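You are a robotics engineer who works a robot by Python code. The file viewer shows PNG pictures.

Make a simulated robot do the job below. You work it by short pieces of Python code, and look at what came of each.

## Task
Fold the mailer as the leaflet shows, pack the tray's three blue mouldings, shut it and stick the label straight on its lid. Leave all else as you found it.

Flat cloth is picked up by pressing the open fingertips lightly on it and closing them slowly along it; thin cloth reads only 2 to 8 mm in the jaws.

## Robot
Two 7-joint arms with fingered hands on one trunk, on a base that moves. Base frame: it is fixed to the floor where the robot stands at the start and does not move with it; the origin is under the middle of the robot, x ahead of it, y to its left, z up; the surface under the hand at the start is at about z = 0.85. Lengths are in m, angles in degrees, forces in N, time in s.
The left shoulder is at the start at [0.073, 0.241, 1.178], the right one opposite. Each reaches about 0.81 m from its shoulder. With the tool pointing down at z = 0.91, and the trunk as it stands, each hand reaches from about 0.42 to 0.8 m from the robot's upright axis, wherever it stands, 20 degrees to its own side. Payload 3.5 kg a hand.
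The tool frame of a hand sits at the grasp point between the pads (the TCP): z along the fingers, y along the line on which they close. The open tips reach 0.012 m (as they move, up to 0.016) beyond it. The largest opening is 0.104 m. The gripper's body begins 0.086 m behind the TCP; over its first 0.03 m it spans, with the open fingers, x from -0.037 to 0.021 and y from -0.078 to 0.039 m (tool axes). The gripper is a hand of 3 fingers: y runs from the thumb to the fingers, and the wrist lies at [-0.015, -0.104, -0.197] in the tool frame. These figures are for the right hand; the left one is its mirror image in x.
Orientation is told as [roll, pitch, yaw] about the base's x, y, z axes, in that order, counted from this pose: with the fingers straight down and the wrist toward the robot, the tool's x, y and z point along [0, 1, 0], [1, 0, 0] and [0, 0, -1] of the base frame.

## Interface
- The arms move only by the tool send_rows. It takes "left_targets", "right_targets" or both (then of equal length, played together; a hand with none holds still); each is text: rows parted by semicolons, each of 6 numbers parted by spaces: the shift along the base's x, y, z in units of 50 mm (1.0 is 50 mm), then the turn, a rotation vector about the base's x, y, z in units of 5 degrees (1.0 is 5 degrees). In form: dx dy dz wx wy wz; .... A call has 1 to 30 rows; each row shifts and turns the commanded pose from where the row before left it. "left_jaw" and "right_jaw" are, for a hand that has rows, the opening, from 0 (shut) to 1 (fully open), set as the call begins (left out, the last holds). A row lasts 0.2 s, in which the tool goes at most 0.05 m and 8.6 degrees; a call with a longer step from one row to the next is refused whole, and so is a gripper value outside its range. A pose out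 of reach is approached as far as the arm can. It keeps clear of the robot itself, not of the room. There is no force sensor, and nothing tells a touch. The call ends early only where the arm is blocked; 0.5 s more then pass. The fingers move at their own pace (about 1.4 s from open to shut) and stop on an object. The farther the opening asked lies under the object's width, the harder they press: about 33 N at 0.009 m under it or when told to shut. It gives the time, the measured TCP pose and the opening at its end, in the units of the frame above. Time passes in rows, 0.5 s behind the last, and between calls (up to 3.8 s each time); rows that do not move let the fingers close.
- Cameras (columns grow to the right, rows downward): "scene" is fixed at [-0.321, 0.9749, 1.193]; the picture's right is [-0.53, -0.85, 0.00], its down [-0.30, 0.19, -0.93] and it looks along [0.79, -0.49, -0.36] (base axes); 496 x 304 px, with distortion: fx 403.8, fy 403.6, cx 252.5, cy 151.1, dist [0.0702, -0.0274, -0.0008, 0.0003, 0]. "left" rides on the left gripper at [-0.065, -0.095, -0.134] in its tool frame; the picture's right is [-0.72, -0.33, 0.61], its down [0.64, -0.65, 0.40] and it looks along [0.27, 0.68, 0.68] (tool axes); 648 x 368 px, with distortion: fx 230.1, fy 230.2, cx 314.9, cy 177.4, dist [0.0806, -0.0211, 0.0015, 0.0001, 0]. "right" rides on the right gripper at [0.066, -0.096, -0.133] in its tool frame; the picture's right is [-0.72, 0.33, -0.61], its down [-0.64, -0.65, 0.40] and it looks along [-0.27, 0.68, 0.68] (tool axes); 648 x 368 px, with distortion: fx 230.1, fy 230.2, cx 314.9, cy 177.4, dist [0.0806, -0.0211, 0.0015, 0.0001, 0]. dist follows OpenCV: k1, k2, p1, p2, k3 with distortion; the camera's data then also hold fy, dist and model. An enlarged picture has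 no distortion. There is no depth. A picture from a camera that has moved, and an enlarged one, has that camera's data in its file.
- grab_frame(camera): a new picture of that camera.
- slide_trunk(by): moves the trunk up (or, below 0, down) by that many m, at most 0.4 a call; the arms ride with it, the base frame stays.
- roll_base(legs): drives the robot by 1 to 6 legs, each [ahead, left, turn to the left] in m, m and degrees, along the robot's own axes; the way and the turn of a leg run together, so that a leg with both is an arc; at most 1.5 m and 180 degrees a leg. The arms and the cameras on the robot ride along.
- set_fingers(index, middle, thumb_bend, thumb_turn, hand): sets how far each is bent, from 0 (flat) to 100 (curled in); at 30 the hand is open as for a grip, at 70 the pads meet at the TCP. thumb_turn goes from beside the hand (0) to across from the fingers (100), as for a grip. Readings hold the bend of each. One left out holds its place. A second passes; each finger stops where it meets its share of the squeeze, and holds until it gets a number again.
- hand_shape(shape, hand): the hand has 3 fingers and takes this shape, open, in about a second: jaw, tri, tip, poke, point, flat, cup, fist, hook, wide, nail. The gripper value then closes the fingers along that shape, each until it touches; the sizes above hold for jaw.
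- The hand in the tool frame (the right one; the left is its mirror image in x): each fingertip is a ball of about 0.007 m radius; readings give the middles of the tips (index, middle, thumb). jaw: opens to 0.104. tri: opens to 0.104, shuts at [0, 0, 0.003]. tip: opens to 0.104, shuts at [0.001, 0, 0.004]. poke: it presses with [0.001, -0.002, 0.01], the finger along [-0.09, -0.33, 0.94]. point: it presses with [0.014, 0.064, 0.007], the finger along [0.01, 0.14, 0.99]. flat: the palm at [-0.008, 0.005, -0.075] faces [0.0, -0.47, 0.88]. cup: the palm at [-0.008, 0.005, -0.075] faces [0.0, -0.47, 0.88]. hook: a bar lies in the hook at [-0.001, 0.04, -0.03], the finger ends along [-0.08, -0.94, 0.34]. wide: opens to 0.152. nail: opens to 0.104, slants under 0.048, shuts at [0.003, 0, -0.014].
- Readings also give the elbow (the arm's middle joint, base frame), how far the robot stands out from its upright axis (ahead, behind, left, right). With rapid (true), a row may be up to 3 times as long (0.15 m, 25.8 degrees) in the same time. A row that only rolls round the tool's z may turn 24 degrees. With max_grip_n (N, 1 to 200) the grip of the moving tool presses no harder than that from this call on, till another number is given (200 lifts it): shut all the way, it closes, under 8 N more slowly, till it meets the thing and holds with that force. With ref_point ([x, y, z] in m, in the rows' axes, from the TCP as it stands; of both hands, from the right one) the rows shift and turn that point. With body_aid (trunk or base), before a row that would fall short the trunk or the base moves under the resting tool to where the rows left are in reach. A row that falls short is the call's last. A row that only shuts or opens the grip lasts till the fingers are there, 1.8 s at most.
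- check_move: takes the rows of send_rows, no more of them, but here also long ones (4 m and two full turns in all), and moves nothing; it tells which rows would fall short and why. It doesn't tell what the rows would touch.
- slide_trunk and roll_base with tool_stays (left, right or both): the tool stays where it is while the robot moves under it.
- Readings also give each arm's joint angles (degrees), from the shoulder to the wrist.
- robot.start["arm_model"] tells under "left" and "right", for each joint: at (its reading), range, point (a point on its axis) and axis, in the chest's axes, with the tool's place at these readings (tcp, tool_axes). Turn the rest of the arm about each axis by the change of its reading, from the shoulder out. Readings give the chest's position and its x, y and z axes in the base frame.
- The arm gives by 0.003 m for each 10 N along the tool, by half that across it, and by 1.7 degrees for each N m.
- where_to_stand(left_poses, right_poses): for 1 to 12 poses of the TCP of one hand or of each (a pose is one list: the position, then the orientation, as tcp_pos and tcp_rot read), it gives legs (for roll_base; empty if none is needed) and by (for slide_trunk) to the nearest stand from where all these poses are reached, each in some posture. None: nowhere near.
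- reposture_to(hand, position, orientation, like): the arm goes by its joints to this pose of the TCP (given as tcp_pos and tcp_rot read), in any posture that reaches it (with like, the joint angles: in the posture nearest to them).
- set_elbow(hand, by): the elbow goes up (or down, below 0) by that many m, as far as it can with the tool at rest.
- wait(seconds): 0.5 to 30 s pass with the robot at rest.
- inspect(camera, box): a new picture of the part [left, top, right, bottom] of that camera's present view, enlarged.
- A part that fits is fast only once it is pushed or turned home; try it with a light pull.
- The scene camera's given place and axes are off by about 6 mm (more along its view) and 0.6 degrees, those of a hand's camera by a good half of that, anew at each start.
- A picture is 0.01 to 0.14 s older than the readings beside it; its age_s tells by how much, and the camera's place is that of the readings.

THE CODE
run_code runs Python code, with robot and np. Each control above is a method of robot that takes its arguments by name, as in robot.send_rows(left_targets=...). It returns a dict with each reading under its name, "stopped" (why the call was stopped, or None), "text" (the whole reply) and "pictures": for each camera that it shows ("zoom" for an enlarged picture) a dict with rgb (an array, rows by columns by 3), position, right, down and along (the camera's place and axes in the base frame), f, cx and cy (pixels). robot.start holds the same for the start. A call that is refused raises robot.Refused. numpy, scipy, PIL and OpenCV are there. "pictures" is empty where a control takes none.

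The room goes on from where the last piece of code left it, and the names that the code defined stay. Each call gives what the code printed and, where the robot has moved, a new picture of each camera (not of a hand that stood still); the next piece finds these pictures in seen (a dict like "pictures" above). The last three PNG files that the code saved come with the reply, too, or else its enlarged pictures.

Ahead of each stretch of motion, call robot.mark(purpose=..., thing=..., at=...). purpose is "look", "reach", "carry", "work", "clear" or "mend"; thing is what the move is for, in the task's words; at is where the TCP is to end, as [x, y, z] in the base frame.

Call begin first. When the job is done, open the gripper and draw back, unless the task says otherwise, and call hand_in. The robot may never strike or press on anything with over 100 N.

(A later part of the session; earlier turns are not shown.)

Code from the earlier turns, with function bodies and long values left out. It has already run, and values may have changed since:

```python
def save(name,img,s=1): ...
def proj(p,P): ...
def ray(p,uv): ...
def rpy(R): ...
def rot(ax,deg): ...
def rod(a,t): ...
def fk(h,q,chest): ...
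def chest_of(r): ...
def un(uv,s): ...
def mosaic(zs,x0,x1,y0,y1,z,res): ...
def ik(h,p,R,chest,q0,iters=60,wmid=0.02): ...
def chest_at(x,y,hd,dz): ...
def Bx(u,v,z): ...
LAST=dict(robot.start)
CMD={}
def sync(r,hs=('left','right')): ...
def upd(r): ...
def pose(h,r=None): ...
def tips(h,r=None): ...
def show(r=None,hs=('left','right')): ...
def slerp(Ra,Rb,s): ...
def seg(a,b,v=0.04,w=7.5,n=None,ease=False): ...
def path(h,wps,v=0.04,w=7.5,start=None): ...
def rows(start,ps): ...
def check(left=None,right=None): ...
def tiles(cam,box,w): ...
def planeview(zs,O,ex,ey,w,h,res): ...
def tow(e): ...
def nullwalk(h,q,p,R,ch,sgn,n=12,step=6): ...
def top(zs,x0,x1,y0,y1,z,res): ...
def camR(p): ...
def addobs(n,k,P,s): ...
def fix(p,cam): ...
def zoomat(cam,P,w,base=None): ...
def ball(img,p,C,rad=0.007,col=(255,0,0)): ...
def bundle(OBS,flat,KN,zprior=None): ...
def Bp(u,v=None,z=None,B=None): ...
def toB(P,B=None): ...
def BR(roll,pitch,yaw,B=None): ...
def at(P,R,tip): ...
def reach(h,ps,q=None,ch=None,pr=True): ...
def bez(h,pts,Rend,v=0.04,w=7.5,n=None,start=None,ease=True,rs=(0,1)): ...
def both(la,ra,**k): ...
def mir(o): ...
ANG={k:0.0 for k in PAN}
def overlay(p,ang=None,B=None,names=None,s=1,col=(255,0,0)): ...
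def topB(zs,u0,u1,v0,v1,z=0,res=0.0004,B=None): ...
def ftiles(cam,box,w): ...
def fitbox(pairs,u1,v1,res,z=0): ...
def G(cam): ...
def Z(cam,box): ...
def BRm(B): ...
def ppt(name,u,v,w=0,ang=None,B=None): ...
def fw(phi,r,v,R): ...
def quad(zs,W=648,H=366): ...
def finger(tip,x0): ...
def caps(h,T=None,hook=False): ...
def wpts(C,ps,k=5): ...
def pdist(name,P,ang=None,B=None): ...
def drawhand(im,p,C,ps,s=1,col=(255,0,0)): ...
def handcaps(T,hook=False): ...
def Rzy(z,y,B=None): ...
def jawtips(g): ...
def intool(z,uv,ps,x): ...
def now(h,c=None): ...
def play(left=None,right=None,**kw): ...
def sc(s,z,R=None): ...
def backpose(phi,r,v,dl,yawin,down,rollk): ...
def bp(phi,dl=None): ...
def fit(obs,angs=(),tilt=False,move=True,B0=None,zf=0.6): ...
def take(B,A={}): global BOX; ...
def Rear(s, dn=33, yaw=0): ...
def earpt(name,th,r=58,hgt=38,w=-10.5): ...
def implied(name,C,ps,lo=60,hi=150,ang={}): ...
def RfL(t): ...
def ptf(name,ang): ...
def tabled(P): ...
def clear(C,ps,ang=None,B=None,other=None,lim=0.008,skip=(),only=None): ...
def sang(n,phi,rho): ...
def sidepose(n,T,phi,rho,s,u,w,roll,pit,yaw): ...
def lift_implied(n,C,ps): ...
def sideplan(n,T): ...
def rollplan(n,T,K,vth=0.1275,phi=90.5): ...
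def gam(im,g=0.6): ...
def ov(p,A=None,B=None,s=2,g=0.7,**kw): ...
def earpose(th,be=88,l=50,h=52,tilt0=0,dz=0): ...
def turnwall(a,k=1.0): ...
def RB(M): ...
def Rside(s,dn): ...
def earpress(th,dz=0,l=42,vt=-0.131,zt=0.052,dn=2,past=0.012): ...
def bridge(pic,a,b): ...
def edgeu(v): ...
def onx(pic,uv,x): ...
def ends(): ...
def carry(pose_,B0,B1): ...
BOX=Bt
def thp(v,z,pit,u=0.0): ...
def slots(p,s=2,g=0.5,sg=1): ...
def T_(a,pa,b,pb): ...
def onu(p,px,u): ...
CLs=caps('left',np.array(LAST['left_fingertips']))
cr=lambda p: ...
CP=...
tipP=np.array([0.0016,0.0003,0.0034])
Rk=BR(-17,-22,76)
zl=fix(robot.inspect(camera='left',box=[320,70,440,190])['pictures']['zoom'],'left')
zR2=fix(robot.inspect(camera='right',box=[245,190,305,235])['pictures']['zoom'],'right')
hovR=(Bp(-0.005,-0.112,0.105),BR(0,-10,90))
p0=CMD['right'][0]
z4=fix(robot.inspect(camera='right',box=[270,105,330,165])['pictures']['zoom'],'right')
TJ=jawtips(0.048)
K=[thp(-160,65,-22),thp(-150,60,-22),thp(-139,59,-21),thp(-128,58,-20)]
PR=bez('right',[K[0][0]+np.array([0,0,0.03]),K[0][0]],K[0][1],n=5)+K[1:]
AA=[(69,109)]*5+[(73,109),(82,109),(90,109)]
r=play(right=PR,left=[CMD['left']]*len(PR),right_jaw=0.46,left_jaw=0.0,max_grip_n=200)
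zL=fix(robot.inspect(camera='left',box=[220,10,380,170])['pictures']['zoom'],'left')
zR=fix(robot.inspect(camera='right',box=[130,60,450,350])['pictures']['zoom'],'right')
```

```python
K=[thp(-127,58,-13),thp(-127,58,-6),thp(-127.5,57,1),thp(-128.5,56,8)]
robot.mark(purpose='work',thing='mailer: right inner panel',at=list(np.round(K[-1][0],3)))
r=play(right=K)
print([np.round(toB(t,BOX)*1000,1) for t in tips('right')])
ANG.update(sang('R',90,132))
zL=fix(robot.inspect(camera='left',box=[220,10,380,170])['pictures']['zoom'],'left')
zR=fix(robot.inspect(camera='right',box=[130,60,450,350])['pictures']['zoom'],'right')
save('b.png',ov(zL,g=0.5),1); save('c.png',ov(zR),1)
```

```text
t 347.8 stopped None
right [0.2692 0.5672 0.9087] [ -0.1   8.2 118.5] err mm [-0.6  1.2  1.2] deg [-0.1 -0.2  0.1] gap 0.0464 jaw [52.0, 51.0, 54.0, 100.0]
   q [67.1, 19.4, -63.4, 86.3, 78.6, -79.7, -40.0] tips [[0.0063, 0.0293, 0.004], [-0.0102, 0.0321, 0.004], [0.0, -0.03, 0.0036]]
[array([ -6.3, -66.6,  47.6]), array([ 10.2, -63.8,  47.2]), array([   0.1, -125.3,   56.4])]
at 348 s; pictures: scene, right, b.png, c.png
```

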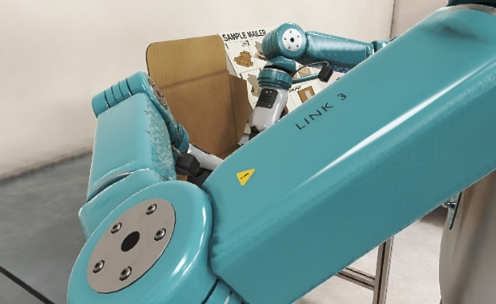

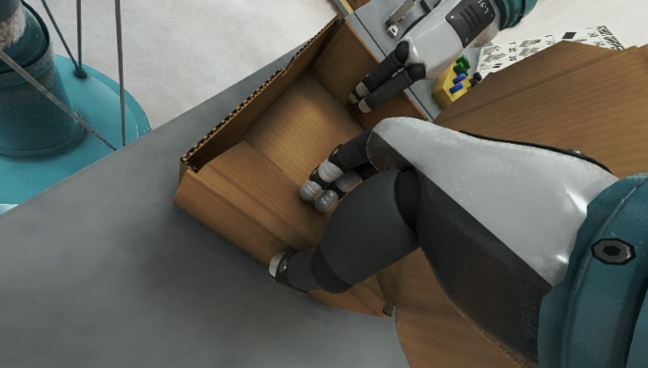

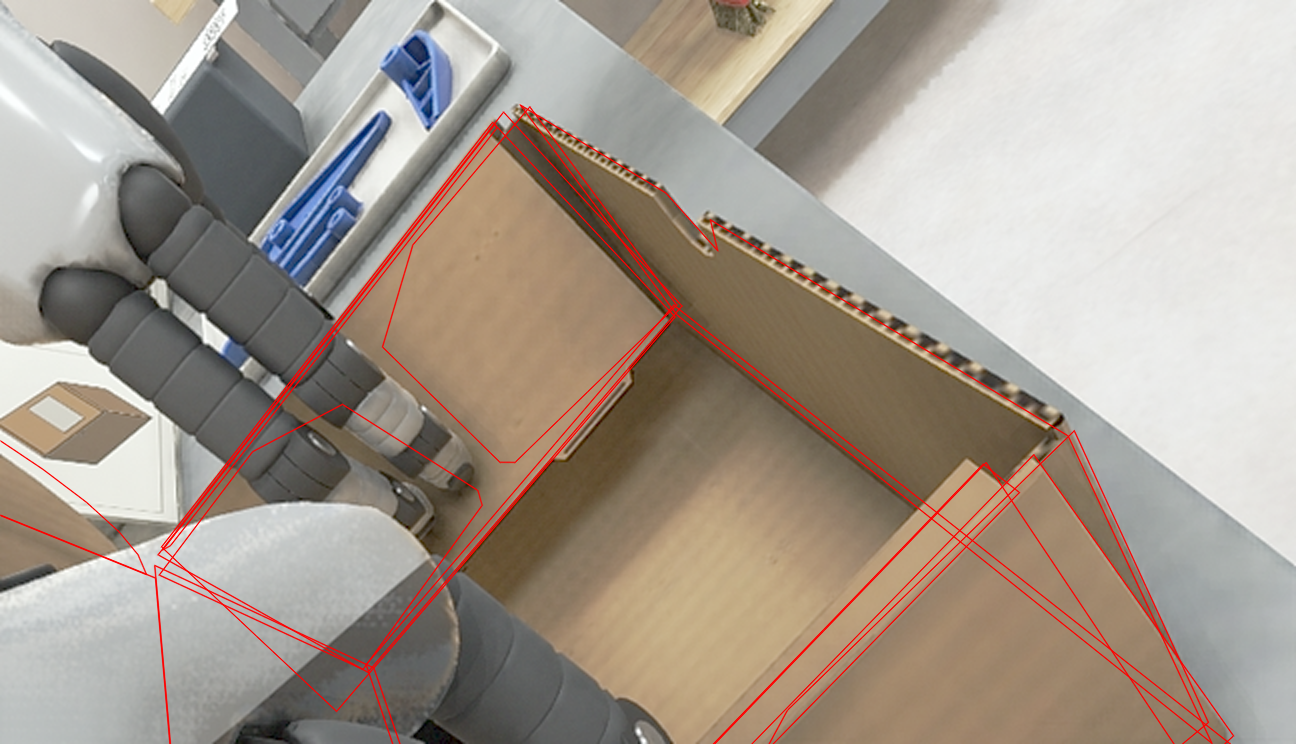

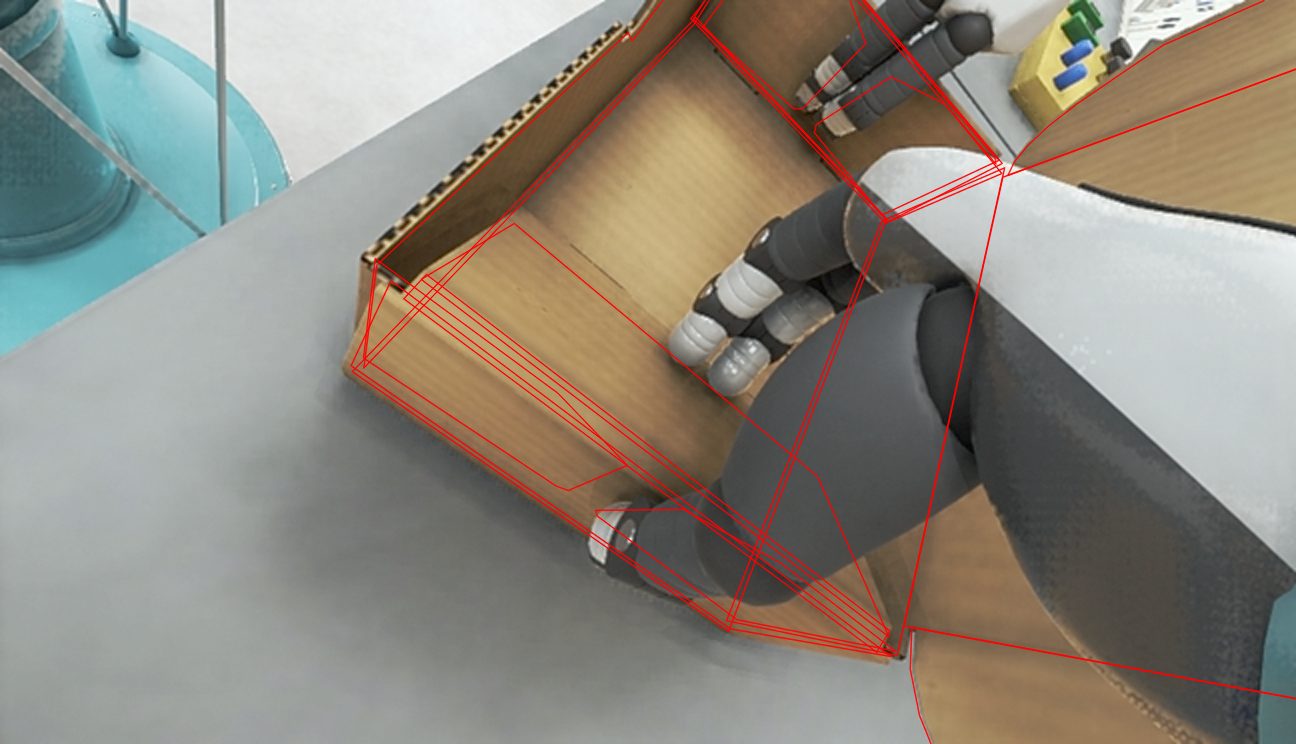

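```python
Rf=BR(0,0,90)
p1=(Bp(0,-0.1055,0.036),Rf); p2=(Bp(0,-0.1155,0.034),Rf)
robot.mark(purpose='work',thing='mailer: right tabs into the slots',at=list(np.round(p2[0],3)))
print(LAST['right_shape'])
r=play(right=seg(CMD['right'],p1,n=4),right_jaw=0.29)
print([np.round(toB(t,BOX)*1000,1) for t in tips('right')])
e=np.linalg.norm(pose('right')[0]-CMD['right'][0])
if e<0.008:
    r=play(right=seg(p1,p2,n=2)+[p2]*2,right_jaw=0.0)
    print([np.round(toB(t,BOX)*1000,1) for t in tips('right')])
ANG.update(sang('R',90,178))
zL=fix(robot.inspect(camera='left',box=[240,40,340,140])['pictures']['zoom'],'left')
zR=fix(robot.inspect(camera='right',box=[130,60,450,350])['pictures']['zoom'],'right')
save('b.png',slots(zL,sg=-1),1); save('c.png',ov(zR),1)
```

```text
jaw
t 349.0 stopped None
right [0.2765 0.5579 0.8906] [ -0.4   0.4 118.5] err mm [ 2.4 -0.1  1.6] deg [-0.2 -0.5  0.1] gap 0.034 jaw [61.0, 58.0, 57.0, 100.0]
   q [61.7, 23.3, -59.6, 85.8, 82.8, -74.5, -47.9] tips [[0.0058, 0.0203, 0.0032], [-0.0112, 0.0229, 0.0024], [0.0011, -0.0196, 0.0023]]
[array([ -3.8, -86.4,  34.2]), array([ 13.2, -83.8,  35.1]), array([   1. , -126.3,   35.4])]
t 350.5 stopped None
right [0.2773 0.5509 0.891 ] [ -0.5   0.  118.5] err mm [-1.6  1.7  4. ] deg [ 0.2 -0.4  0.1] gap 0.0186 jaw [65.0, 64.0, 64.0, 100.0]
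   q [61.3, 24.4, -59.1, 86.2, 83.4, -74.5, -48.8] tips [[0.0061, 0.0145, 0.003], [-0.0112, 0.0154, 0.0032], [-0.0002, -0.0129, 0.0016]]
[array([ -6.7, -98.8,  34.9]), array([ 10.6, -97.8,  34.9]), array([  -0.3, -126.2,   36.4])]
at 351 s; pictures: scene, right, b.png, c.png
```

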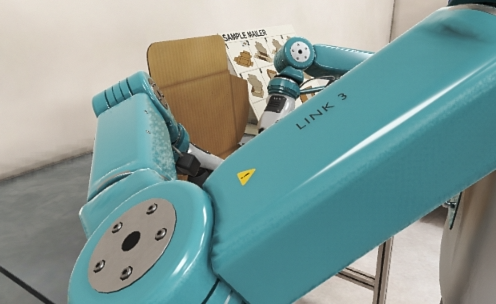

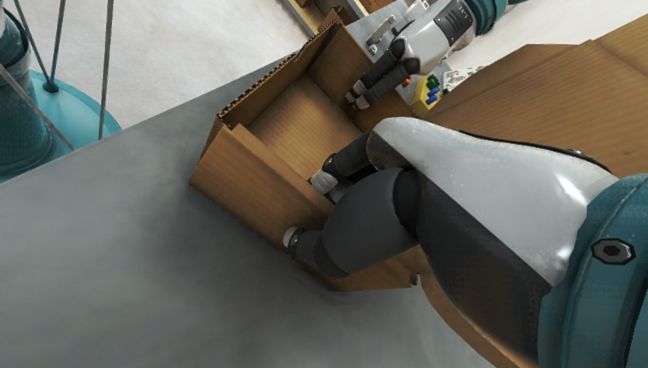

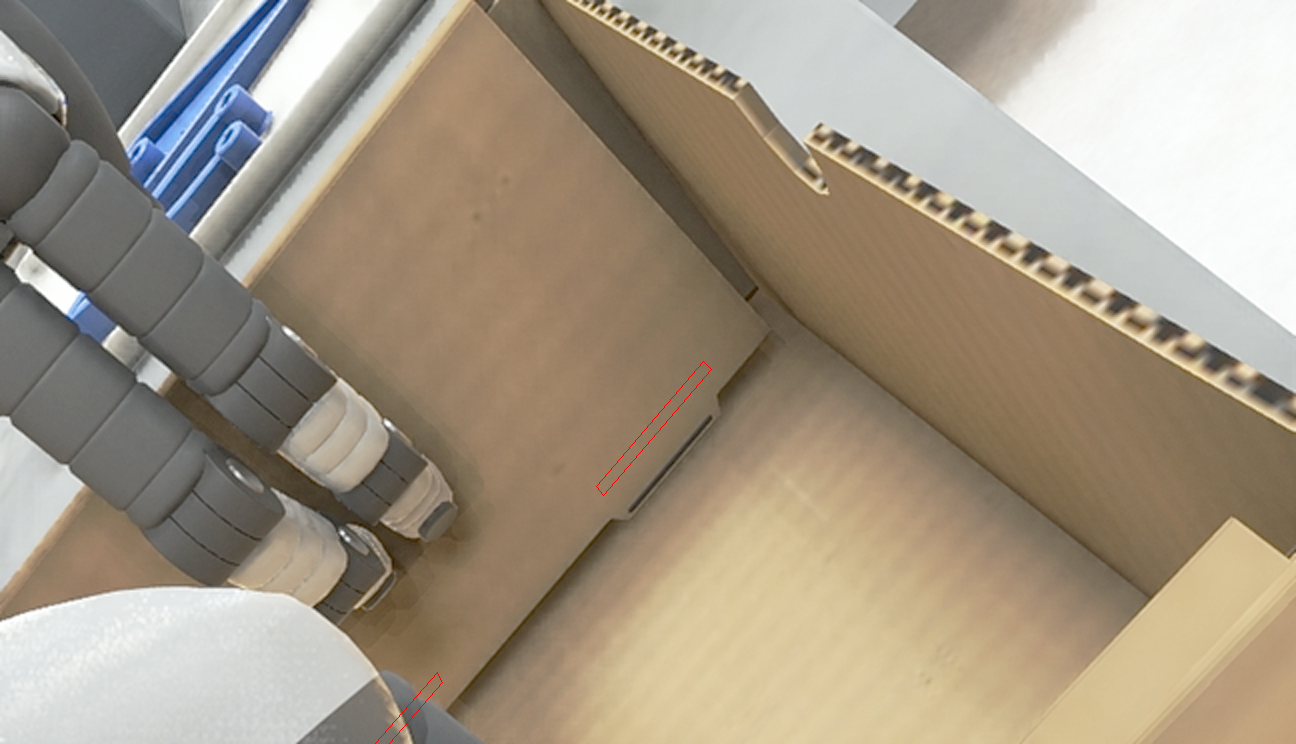

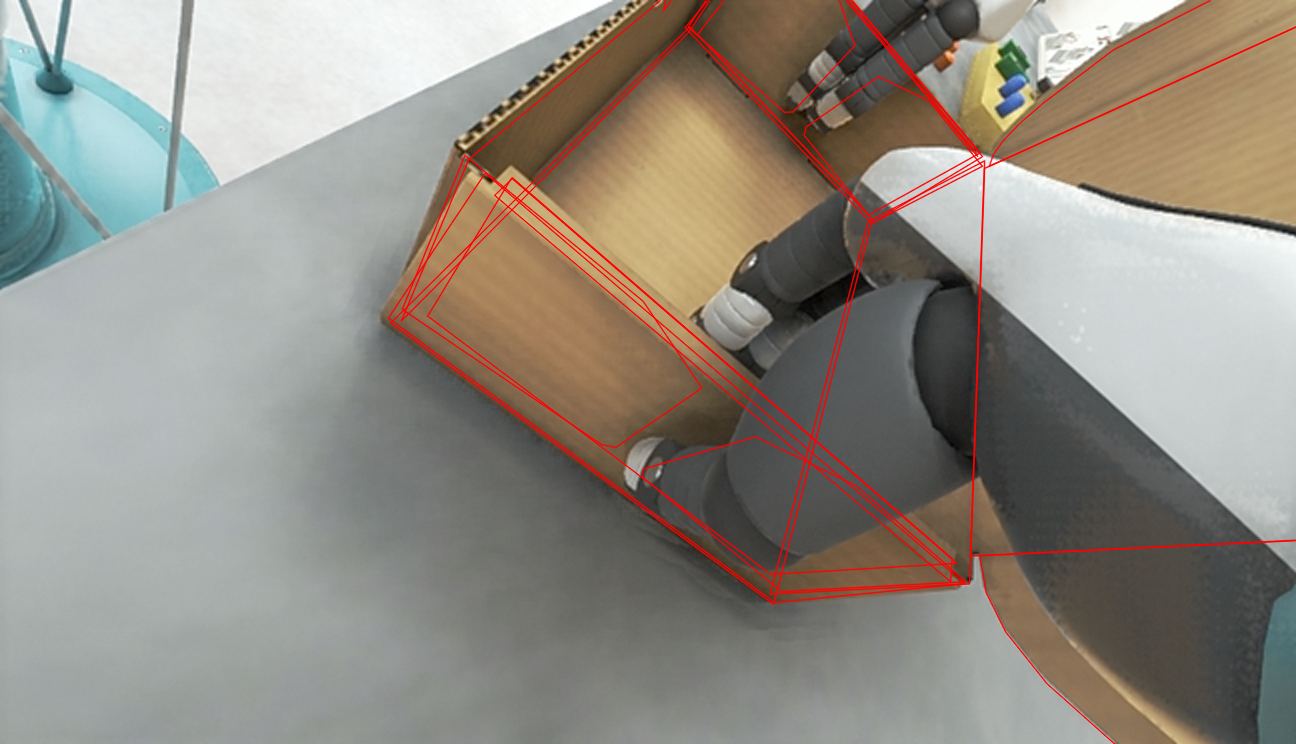

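```python
r=robot.wait(seconds=3); upd(r); show(r,('right',))
print([np.round(toB(t,BOX)*1000,1) for t in tips('right')])
zL=fix(robot.inspect(camera='left',box=[265,70,325,130])['pictures']['zoom'],'left')
zR=fix(robot.inspect(camera='right',box=[200,95,270,150])['pictures']['zoom'],'right')
save('b.png',slots(zL,sg=-1),1); save('c.png',gam(zR['rgb'],0.55),2)
```

```text
t 354.3 stopped None
right [0.2788 0.5497 0.8898] [ -0.4   0.1 118.5] err mm [-0.1  0.5  2.8] deg [ 0.1 -0.4  0.1] gap 0.0099 jaw [70.0, 70.0, 66.0, 100.0]
   q [61.3, 24.5, -59.1, 86.2, 83.4, -74.6, -48.9] tips [[0.0055, 0.0093, 0.0027], [-0.0122, 0.0097, 0.0007], [0.0, -0.0093, 0.0014]]
[array([  -5.3, -105.7,   34. ]), array([  12.4, -105.3,   36.2]), array([   0.2, -124.3,   35.4])]
at 354 s; pictures: scene, right, b.png, c.png
```

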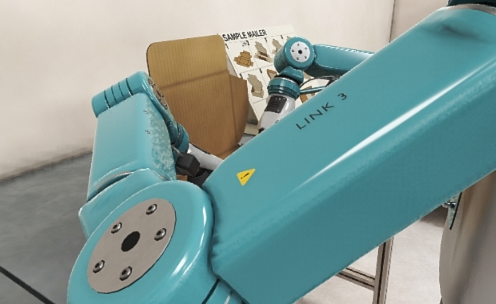

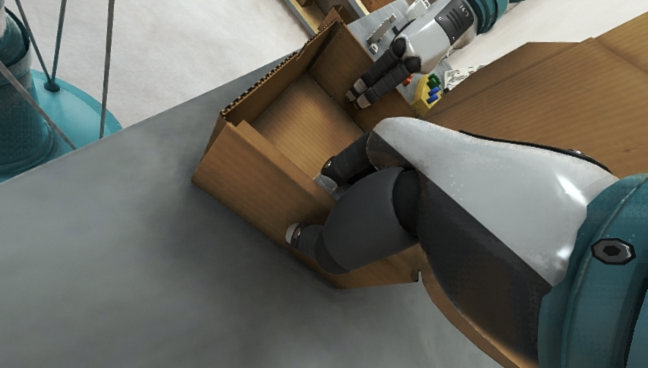

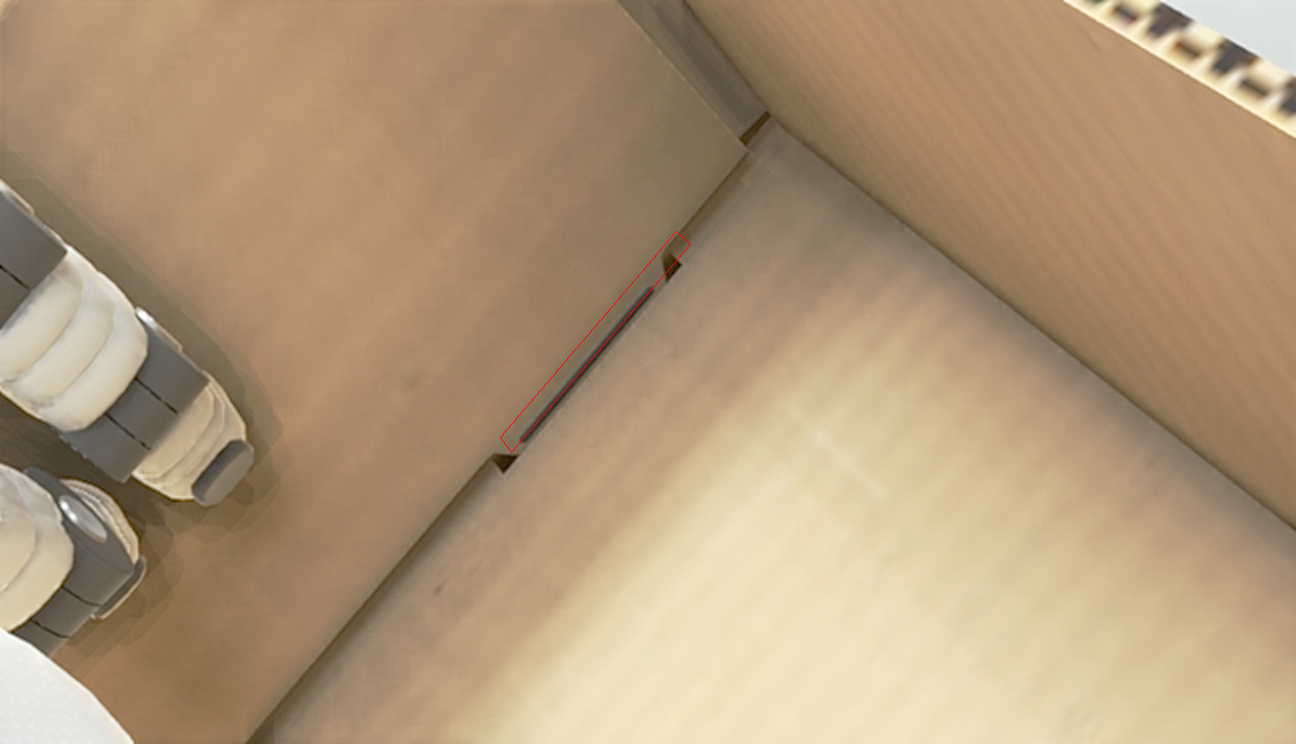

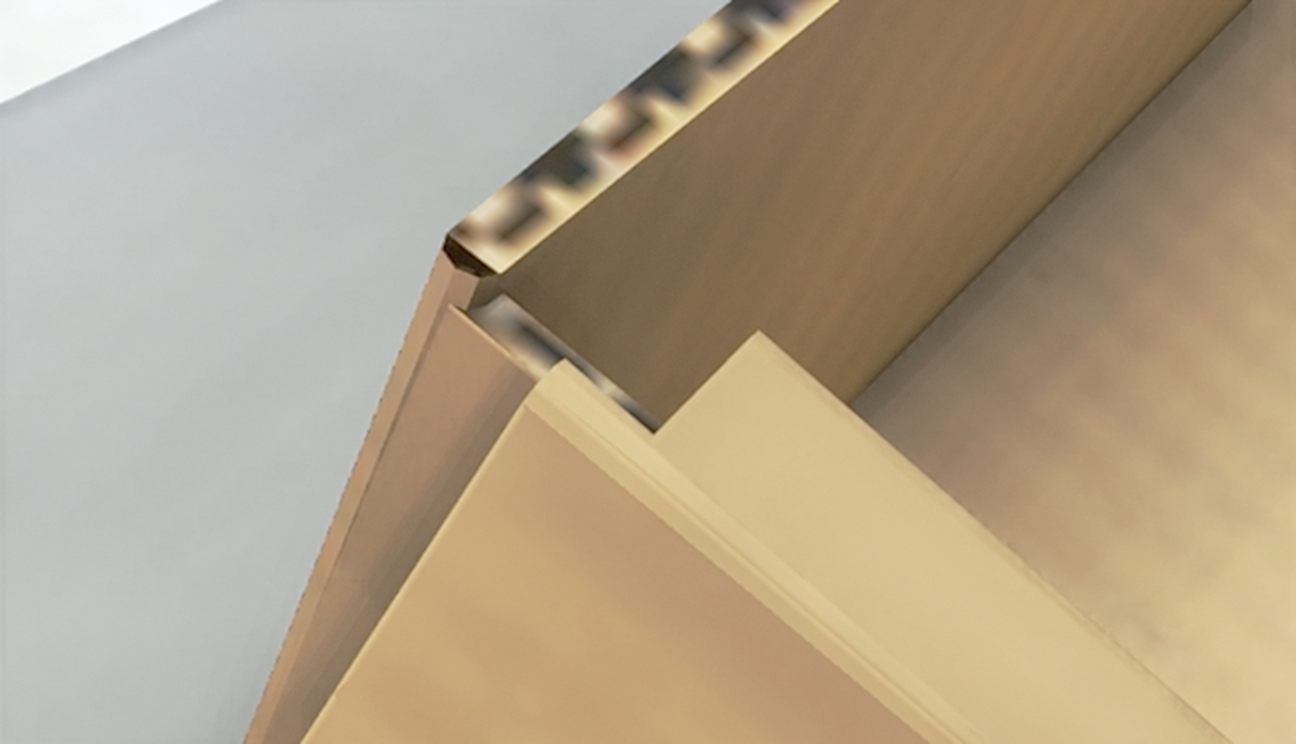

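```python
def tabzoom(cam,sg,u=-0.0405):
    g=G(cam); q=proj(g,Bp(u,sg*0.111,0.001))[0]
    z_=fix(robot.inspect(camera=cam,box=[int(q[0]-22),int(q[1]-17),int(q[0]+22),int(q[1]+17)])['pictures']['zoom'],cam)
    return z_
ta=tabzoom('right',1); tb=tabzoom('left',-1)
for t_,sg in ((ta,1),(tb,-1)):
    P0=Bp(-0.0405,sg*0.110,0); q0=proj(t_,P0)[0]*2
    du=proj(t_,Bp(-0.0395,sg*0.110,0))[0]*2-q0; dv=proj(t_,Bp(-0.0405,sg*0.111,0))[0]*2-q0; dz=proj(t_,Bp(-0.0405,sg*0.110,0.001))[0]*2-q0
    n=np.array([-du[1],du[0]])/np.linalg.norm(du)
    print('px per mm across: v',round(abs(dv@n),1),'z',round(abs(dz@n),1),'n',np.round(n,3))
save('a.png',gam(ta['rgb'],0.5),2); save('b.png',gam(tb['rgb'],0.5),2)
```

```text
px per mm across: v 7.7 z 14.2 n [-0.725  0.689]
px per mm across: v 7.2 z 14.0 n [-0.759 -0.652]
at 354 s; pictures: a.png, b.png
```

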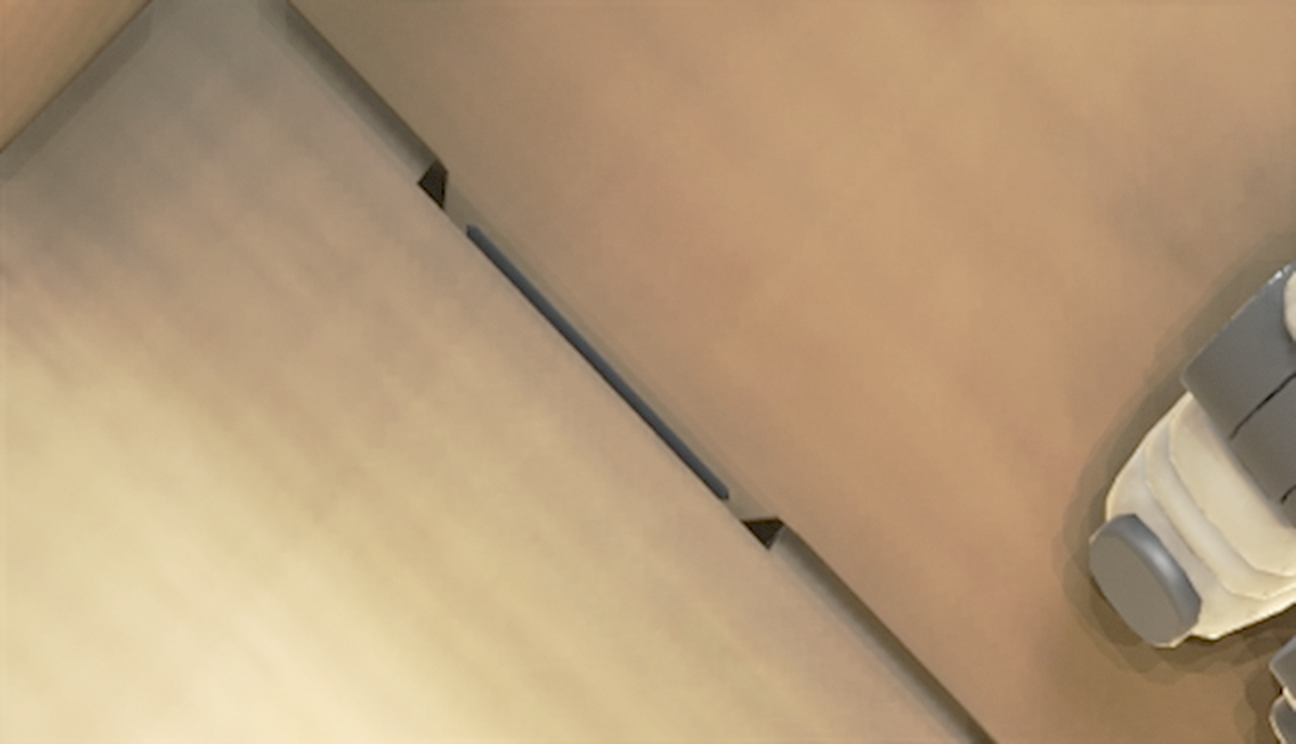

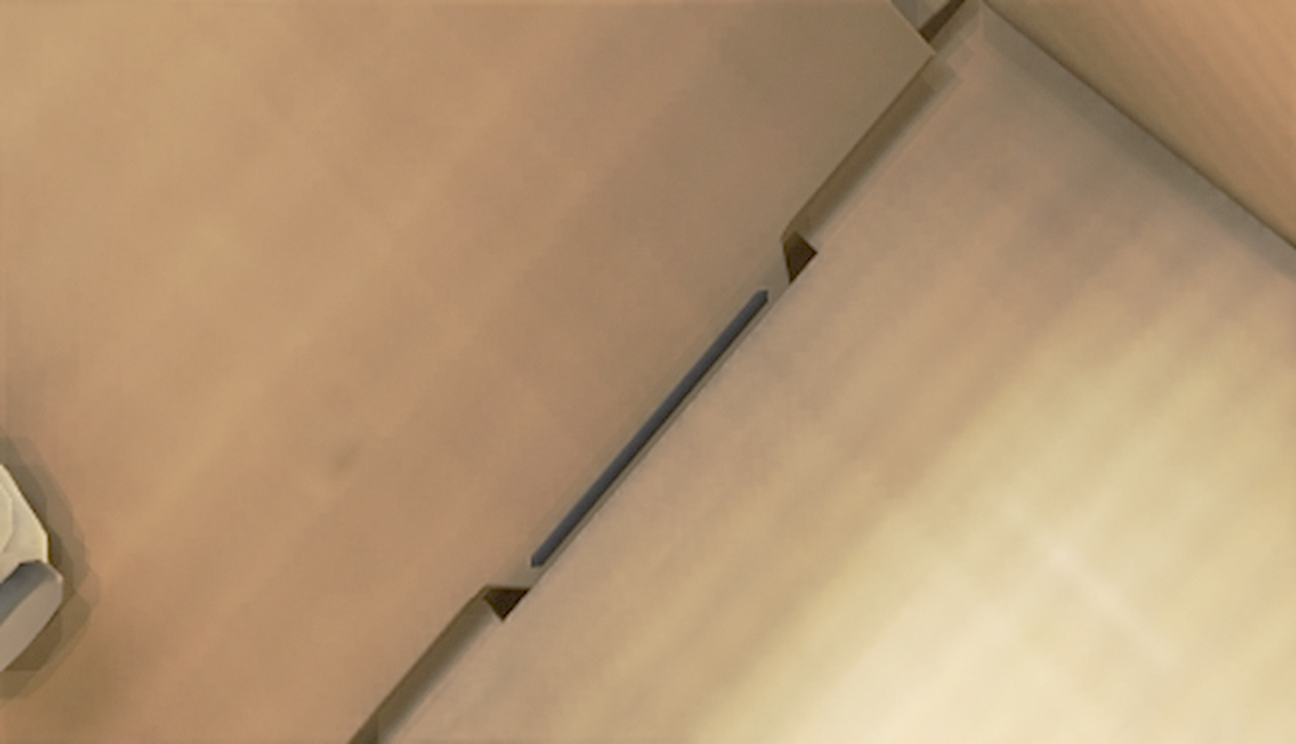

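```python
a1=fix(robot.inspect(camera='left',box=[355,85,435,185])['pictures']['zoom'],'left')
a2=fix(robot.inspect(camera='right',box=[175,100,255,195])['pictures']['zoom'],'right')
a3=fix(robot.inspect(camera='right',box=[325,250,435,305])['pictures']['zoom'],'right')
save('a.png',gam(a1['rgb'],0.55),2); save('b.png',gam(a2['rgb'],0.55),2); save('c.png',gam(a3['rgb'],0.55),2)
```

```text
at 354 s; pictures: a.png, b.png, c.png
```

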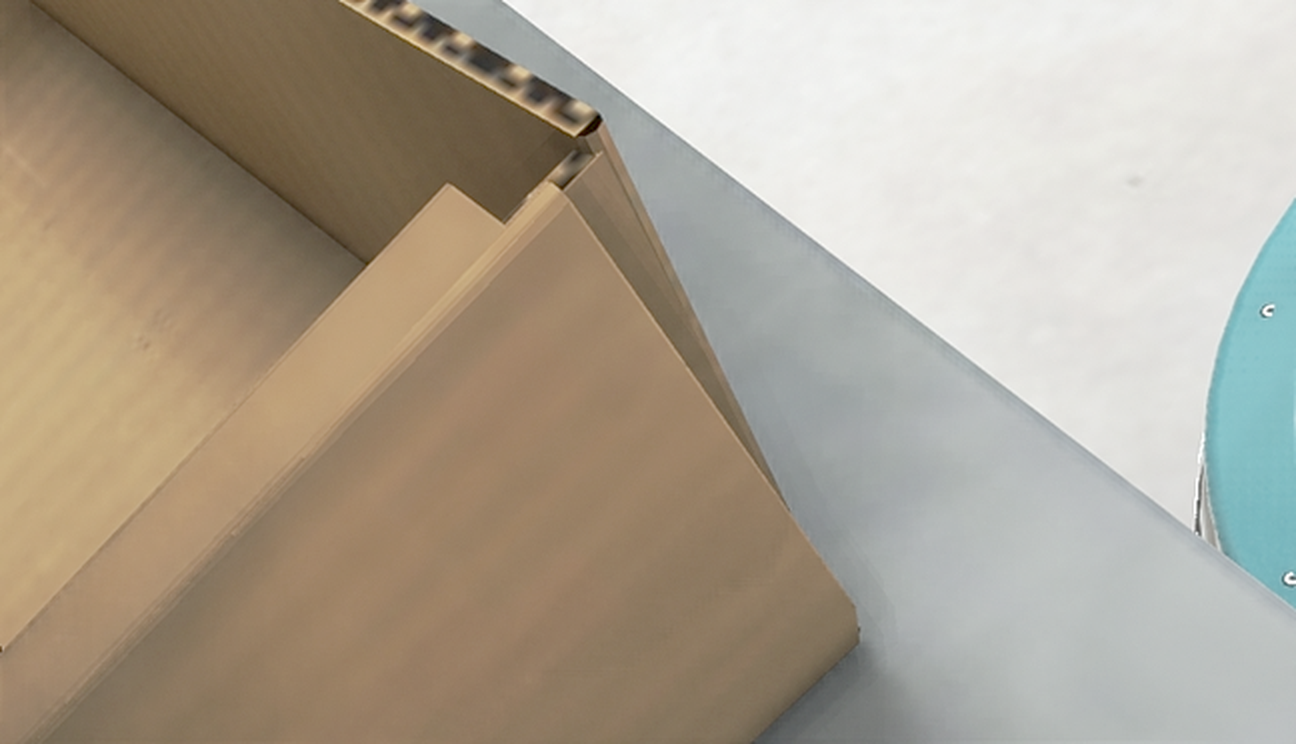

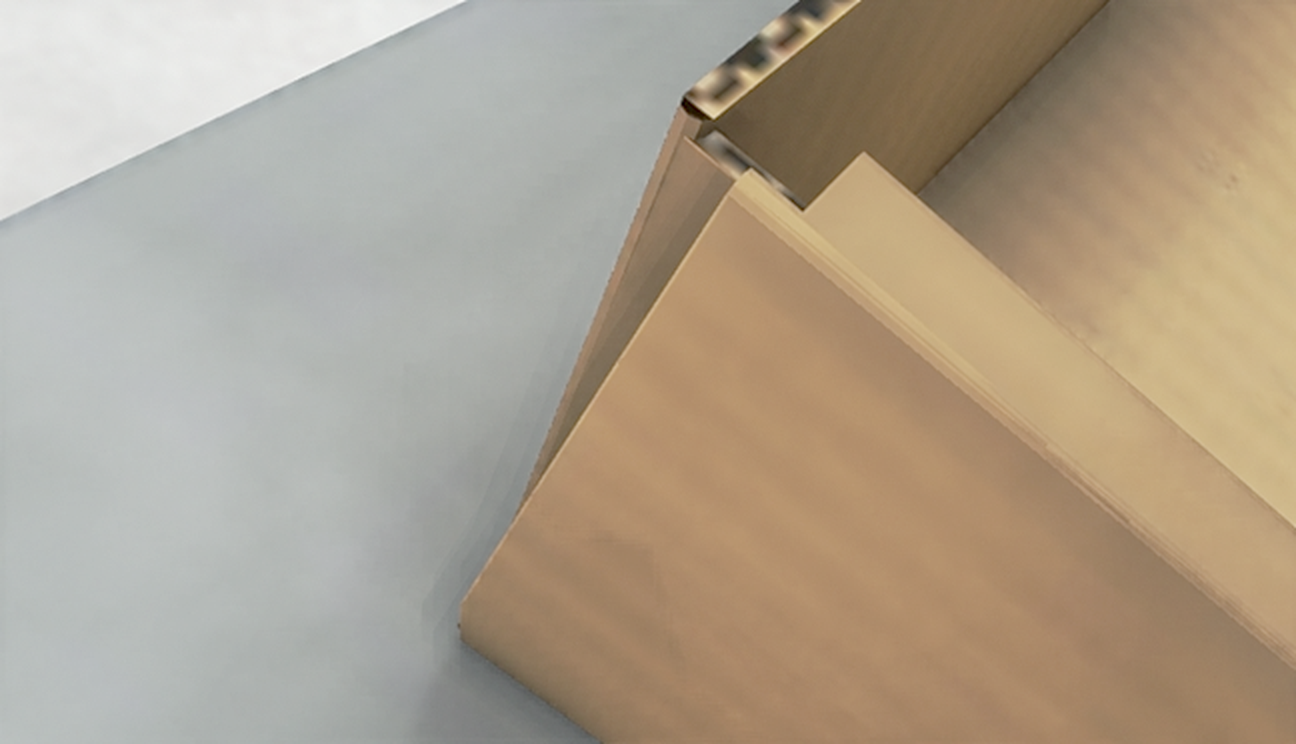

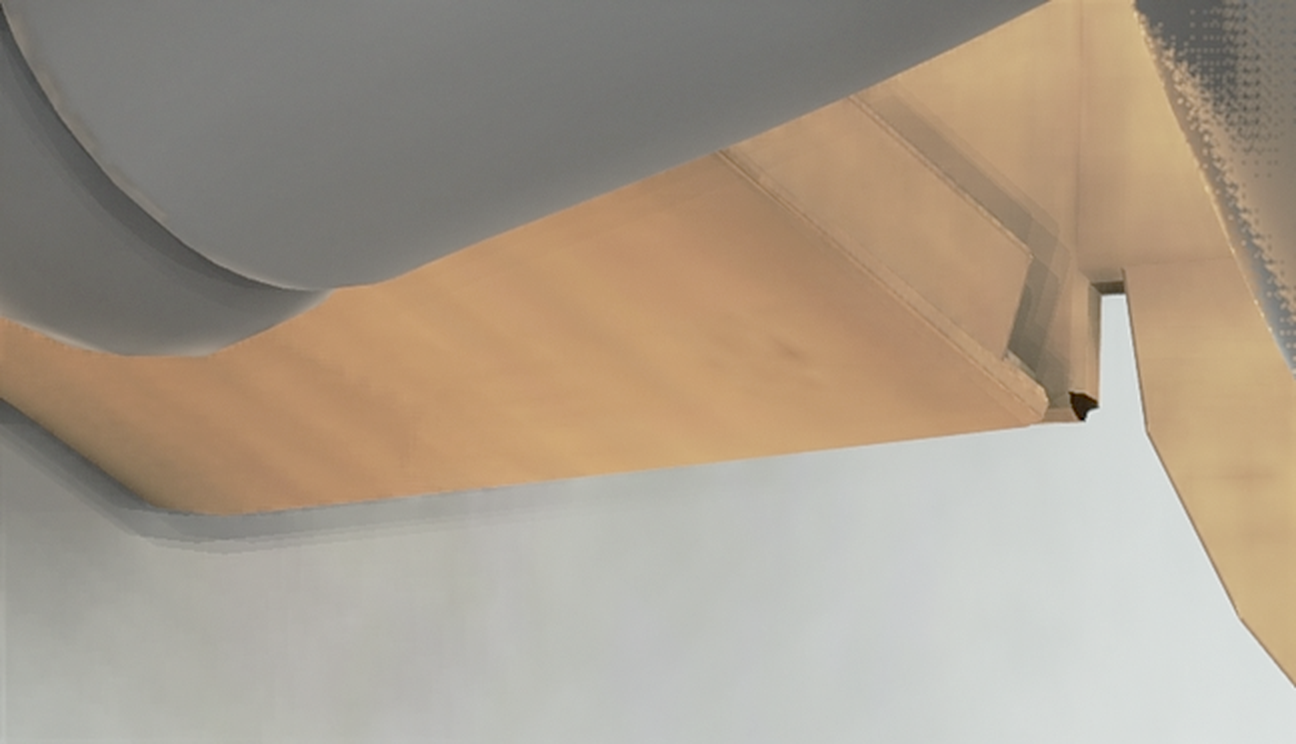

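```python
def onv(p,px,v):
    o=p['position']; d=ray(p,px); d=np.ravel(d[-1] if isinstance(d,tuple) else d)
    n=Bp(0,1,0)-Bp(0,0,0); t=(np.dot(Bp(0,v,0)-o,n))/np.dot(d,n); return toB(o+t*d,BOX)*1000
for p,sg,e1,e2 in ((a1,1,((566,195),(855,609)),((603,124),(790,510))),(a2,-1,((730,192),(464,600)),((681,106),(523,505)))):
    A_=[onv(p,un(q,2),sg*0.120) for q in e1]; B_=[onv(p,un(q,2),sg*0.116) for q in e2]
    f=lambda L: np.degrees(np.arctan2(L[0][0]-L[1][0],L[0][2]-L[1][2]))
    print(np.round(A_,1).tolist(),np.round(B_,1).tolist(),round(f(A_),1),round(f(B_),1))
print(onv(a3,un((1045,410),2),-0.119),onv(a3,un((1070,395),2),-0.115))
```

```text
[[-77.0, 120.0, 73.7], [-77.1, 120.0, 5.2]] [[-83.0, 116.0, 72.1], [-78.4, 116.0, 19.4]] 0.0 -5.0
[[-79.7, -120.0, 71.2], [-79.9, -120.0, 4.0]] [[-85.9, -116.0, 69.9], [-80.8, -116.0, 16.6]] 0.2 -5.5
[  74.7803 -119.       73.2141] [  80.0237 -115.       71.167 ]
at 354 s; pictures: none, as the robot has not moved
```

```python
r=robot.wait(seconds=5); upd(r); show(r,('right',))
tb=tabzoom('left',-1); save('b.png',gam(tb['rgb'],0.5),2)
```

```text
t 359.3 stopped None
right [0.2789 0.5499 0.8898] [ -0.4   0.2 118.5] err mm [0.  0.7 2.8] deg [ 0.  -0.4  0.1] gap 0.0099 jaw [70.0, 70.0, 66.0, 100.0]
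   q [61.3, 24.4, -59.2, 86.1, 83.3, -74.6, -48.7] tips [[0.0055, 0.0093, 0.0027], [-0.0088, 0.0093, 0.0015], [0.0, -0.0093, 0.0014]]
at 359 s; pictures: scene, b.png
```

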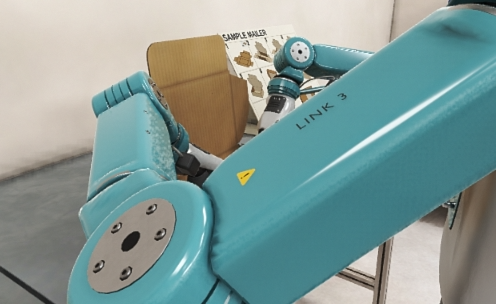

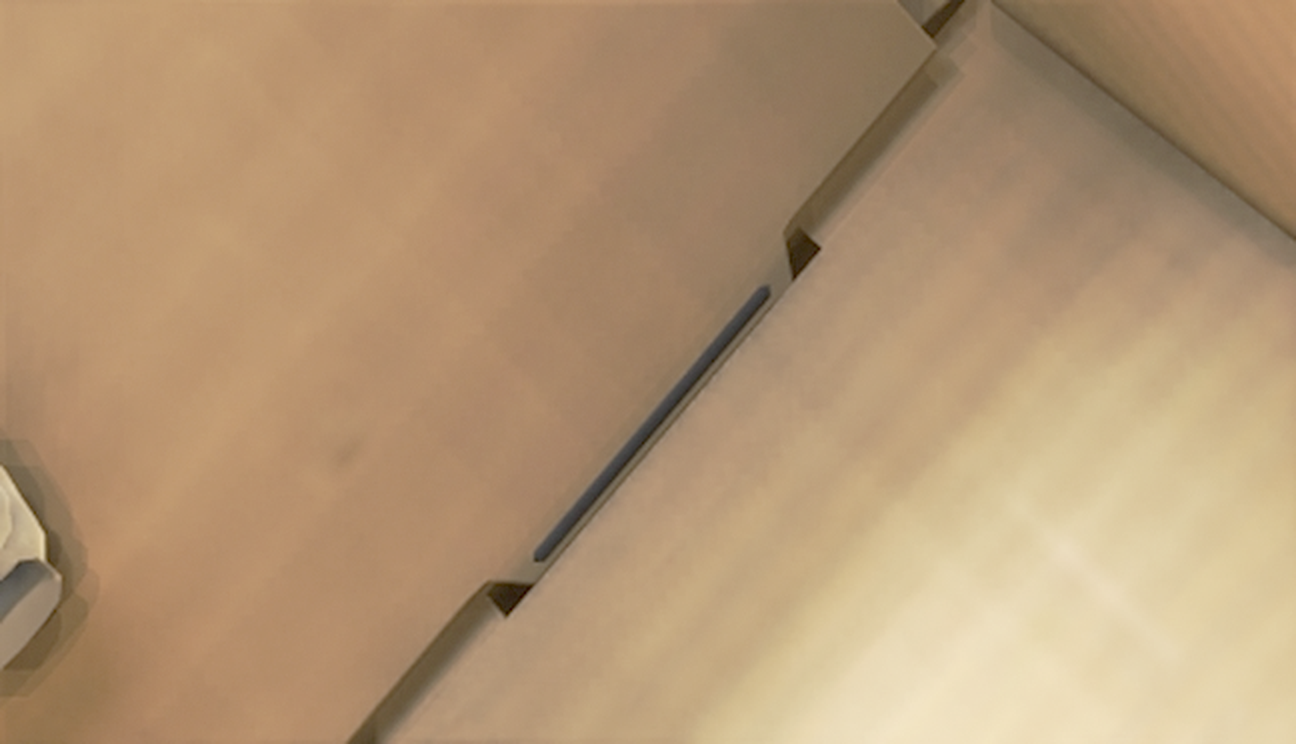

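```python
M_=np.array([-1,1,1])
CPL=[(c[0],c[1]*M_,c[2]*M_,c[3]) for c in CP]
tipPL=tipP*M_
RkL=BR(17,-22,-76)
pkL=at(Bp(-0.055,-0.109,0.090),RkL,tipPL)
phL=(Bp(-0.075,0.02,0.105),RkL)
CRs=caps('right',np.array(LAST['right_fingertips']))
p0=CMD['left'][0]
PL=[CMD['left']]+bez('left',[p0+np.array([0,0,0.11]),Bp(-0.02,0.10,0.115),phL[0]],RkL,n=7,rs=(0.4,1))
CJ2=caps('left',jawtips(0.025)*M_)
for p in PL: print(np.round(toB(p[0],BOX)*1000),clear(CJ2,p,ANG,BOX,other=(CRs,pose('right')),lim=0.006))
PL2=bez('left',[Bp(-0.062,-0.10,0.108),pkL[0]],RkL,n=5,start=phL)
for p in [phL]+PL2: print(np.round(toB(p[0],BOX)*1000),clear(CPL,p,ANG,BOX,other=(CRs,pose('right')),lim=0.012))
print(robot.check_move(left_targets=rows(CMD['left'],PL+PL2+[at(Bp(-0.055,-0.105,0.065),RkL,tipPL)]))['text'])
```

```text
[ -0. 113.  33.] {}
[ -1. 112.  62.] {}
[ -4. 110.  91.] {}
[-11. 103. 110.] {}
[-24.  88. 116.] {}
[-41.  67. 113.] {}
[-60.  42. 108.] {}
[-75.  20. 105.] {}
[-75.  20. 105.] {}
[-71. -14. 106.] {}
[-66. -54. 105.] {}
[-61. -86. 102.] {}
[ -57. -102.   97.] {}
[ -55. -107.   93.] {'index3-brR': 10.7, 'curl-other': 12.0, 'middle1-other': 11.1}
every row is in reach
left fingertips at the last pose, as now bent (base frame): [[0.227, 0.525, 0.916], [0.235, 0.537, 0.922], [0.218, 0.541, 0.912]]
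at 359 s; pictures: scene
```

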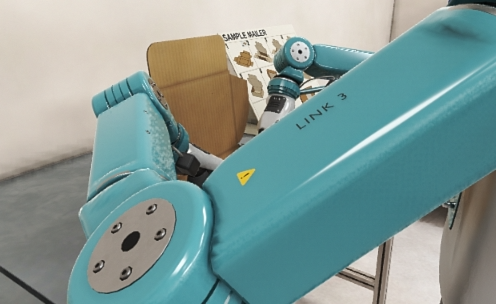

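```python
robot.mark(purpose='reach',thing='mailer: right bridge',at=list(np.round(pkL[0],3)))
r=play(left=[CMD['left']],left_jaw=0.25)
r=play(left=PL[1:])
r=robot.hand_shape(shape='poke',hand='left'); upd(r)
pe=at(Bp(-0.055,-0.109,0.082),RkL,tipPL)
r=play(left=PL2+[pe])
print([np.round(toB(t,BOX)*1000,1) for t in tips('left')][0])
zr=fix(robot.inspect(camera='right',box=[190,70,310,190])['pictures']['zoom'],'right')
zL=G('left')
save('a.png',ov(zL),1); save('b.png',gam(zr['rgb'],0.6),2)
```

```text
t 360.8 stopped None
left [0.1689 0.7496 0.8834] [  0.    0.5 -67. ] err mm [-1.1 -0.2 -2.6] deg [ 0.5  0.2 -0.1] gap 0.0264 jaw [60.0, 61.0, 60.0, 100.0]
   q [46.0, 43.9, -42.9, 100.4, 84.9, -77.3, -50.5] tips [[-0.0059, 0.0202, 0.004], [0.0104, 0.0196, 0.0038], [-0.0001, -0.0213, 0.0028]]
t 363.1 stopped None
left [0.1481 0.6342 0.9564] [ 16.6 -21.5 -47.5] err mm [-0.4  1.4 -1.6] deg [ 0.1  0.6 -0. ] gap 0.0264 jaw [60.0, 61.0, 60.0, 100.0]
   q [21.9, 45.5, -35.5, 141.3, 41.4, -54.5, -7.5] tips [[-0.0059, 0.0202, 0.004], [0.0104, 0.0196, 0.0038], [-0.0001, -0.0213, 0.0028]]
t 366.4 stopped None
left [0.2257 0.531  0.9359] [ 16.6 -21.4 -47.6] err mm [-1.   0.6 -2.4] deg [ 0.2  0.7 -0.1] gap 0.0 poke [71.0, 93.0, 100.0, 100.0]
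   q [31.8, 19.1, -50.0, 124.7, 24.4, -62.3, -5.6] tips [[-0.0024, 0.0005, 0.0032], [0.0089, -0.0033, -0.0474], [-0.0064, -0.0035, -0.0412]]
[ -56.3 -108.3   79.6]
at 366 s; pictures: scene, left, a.png, b.png
```

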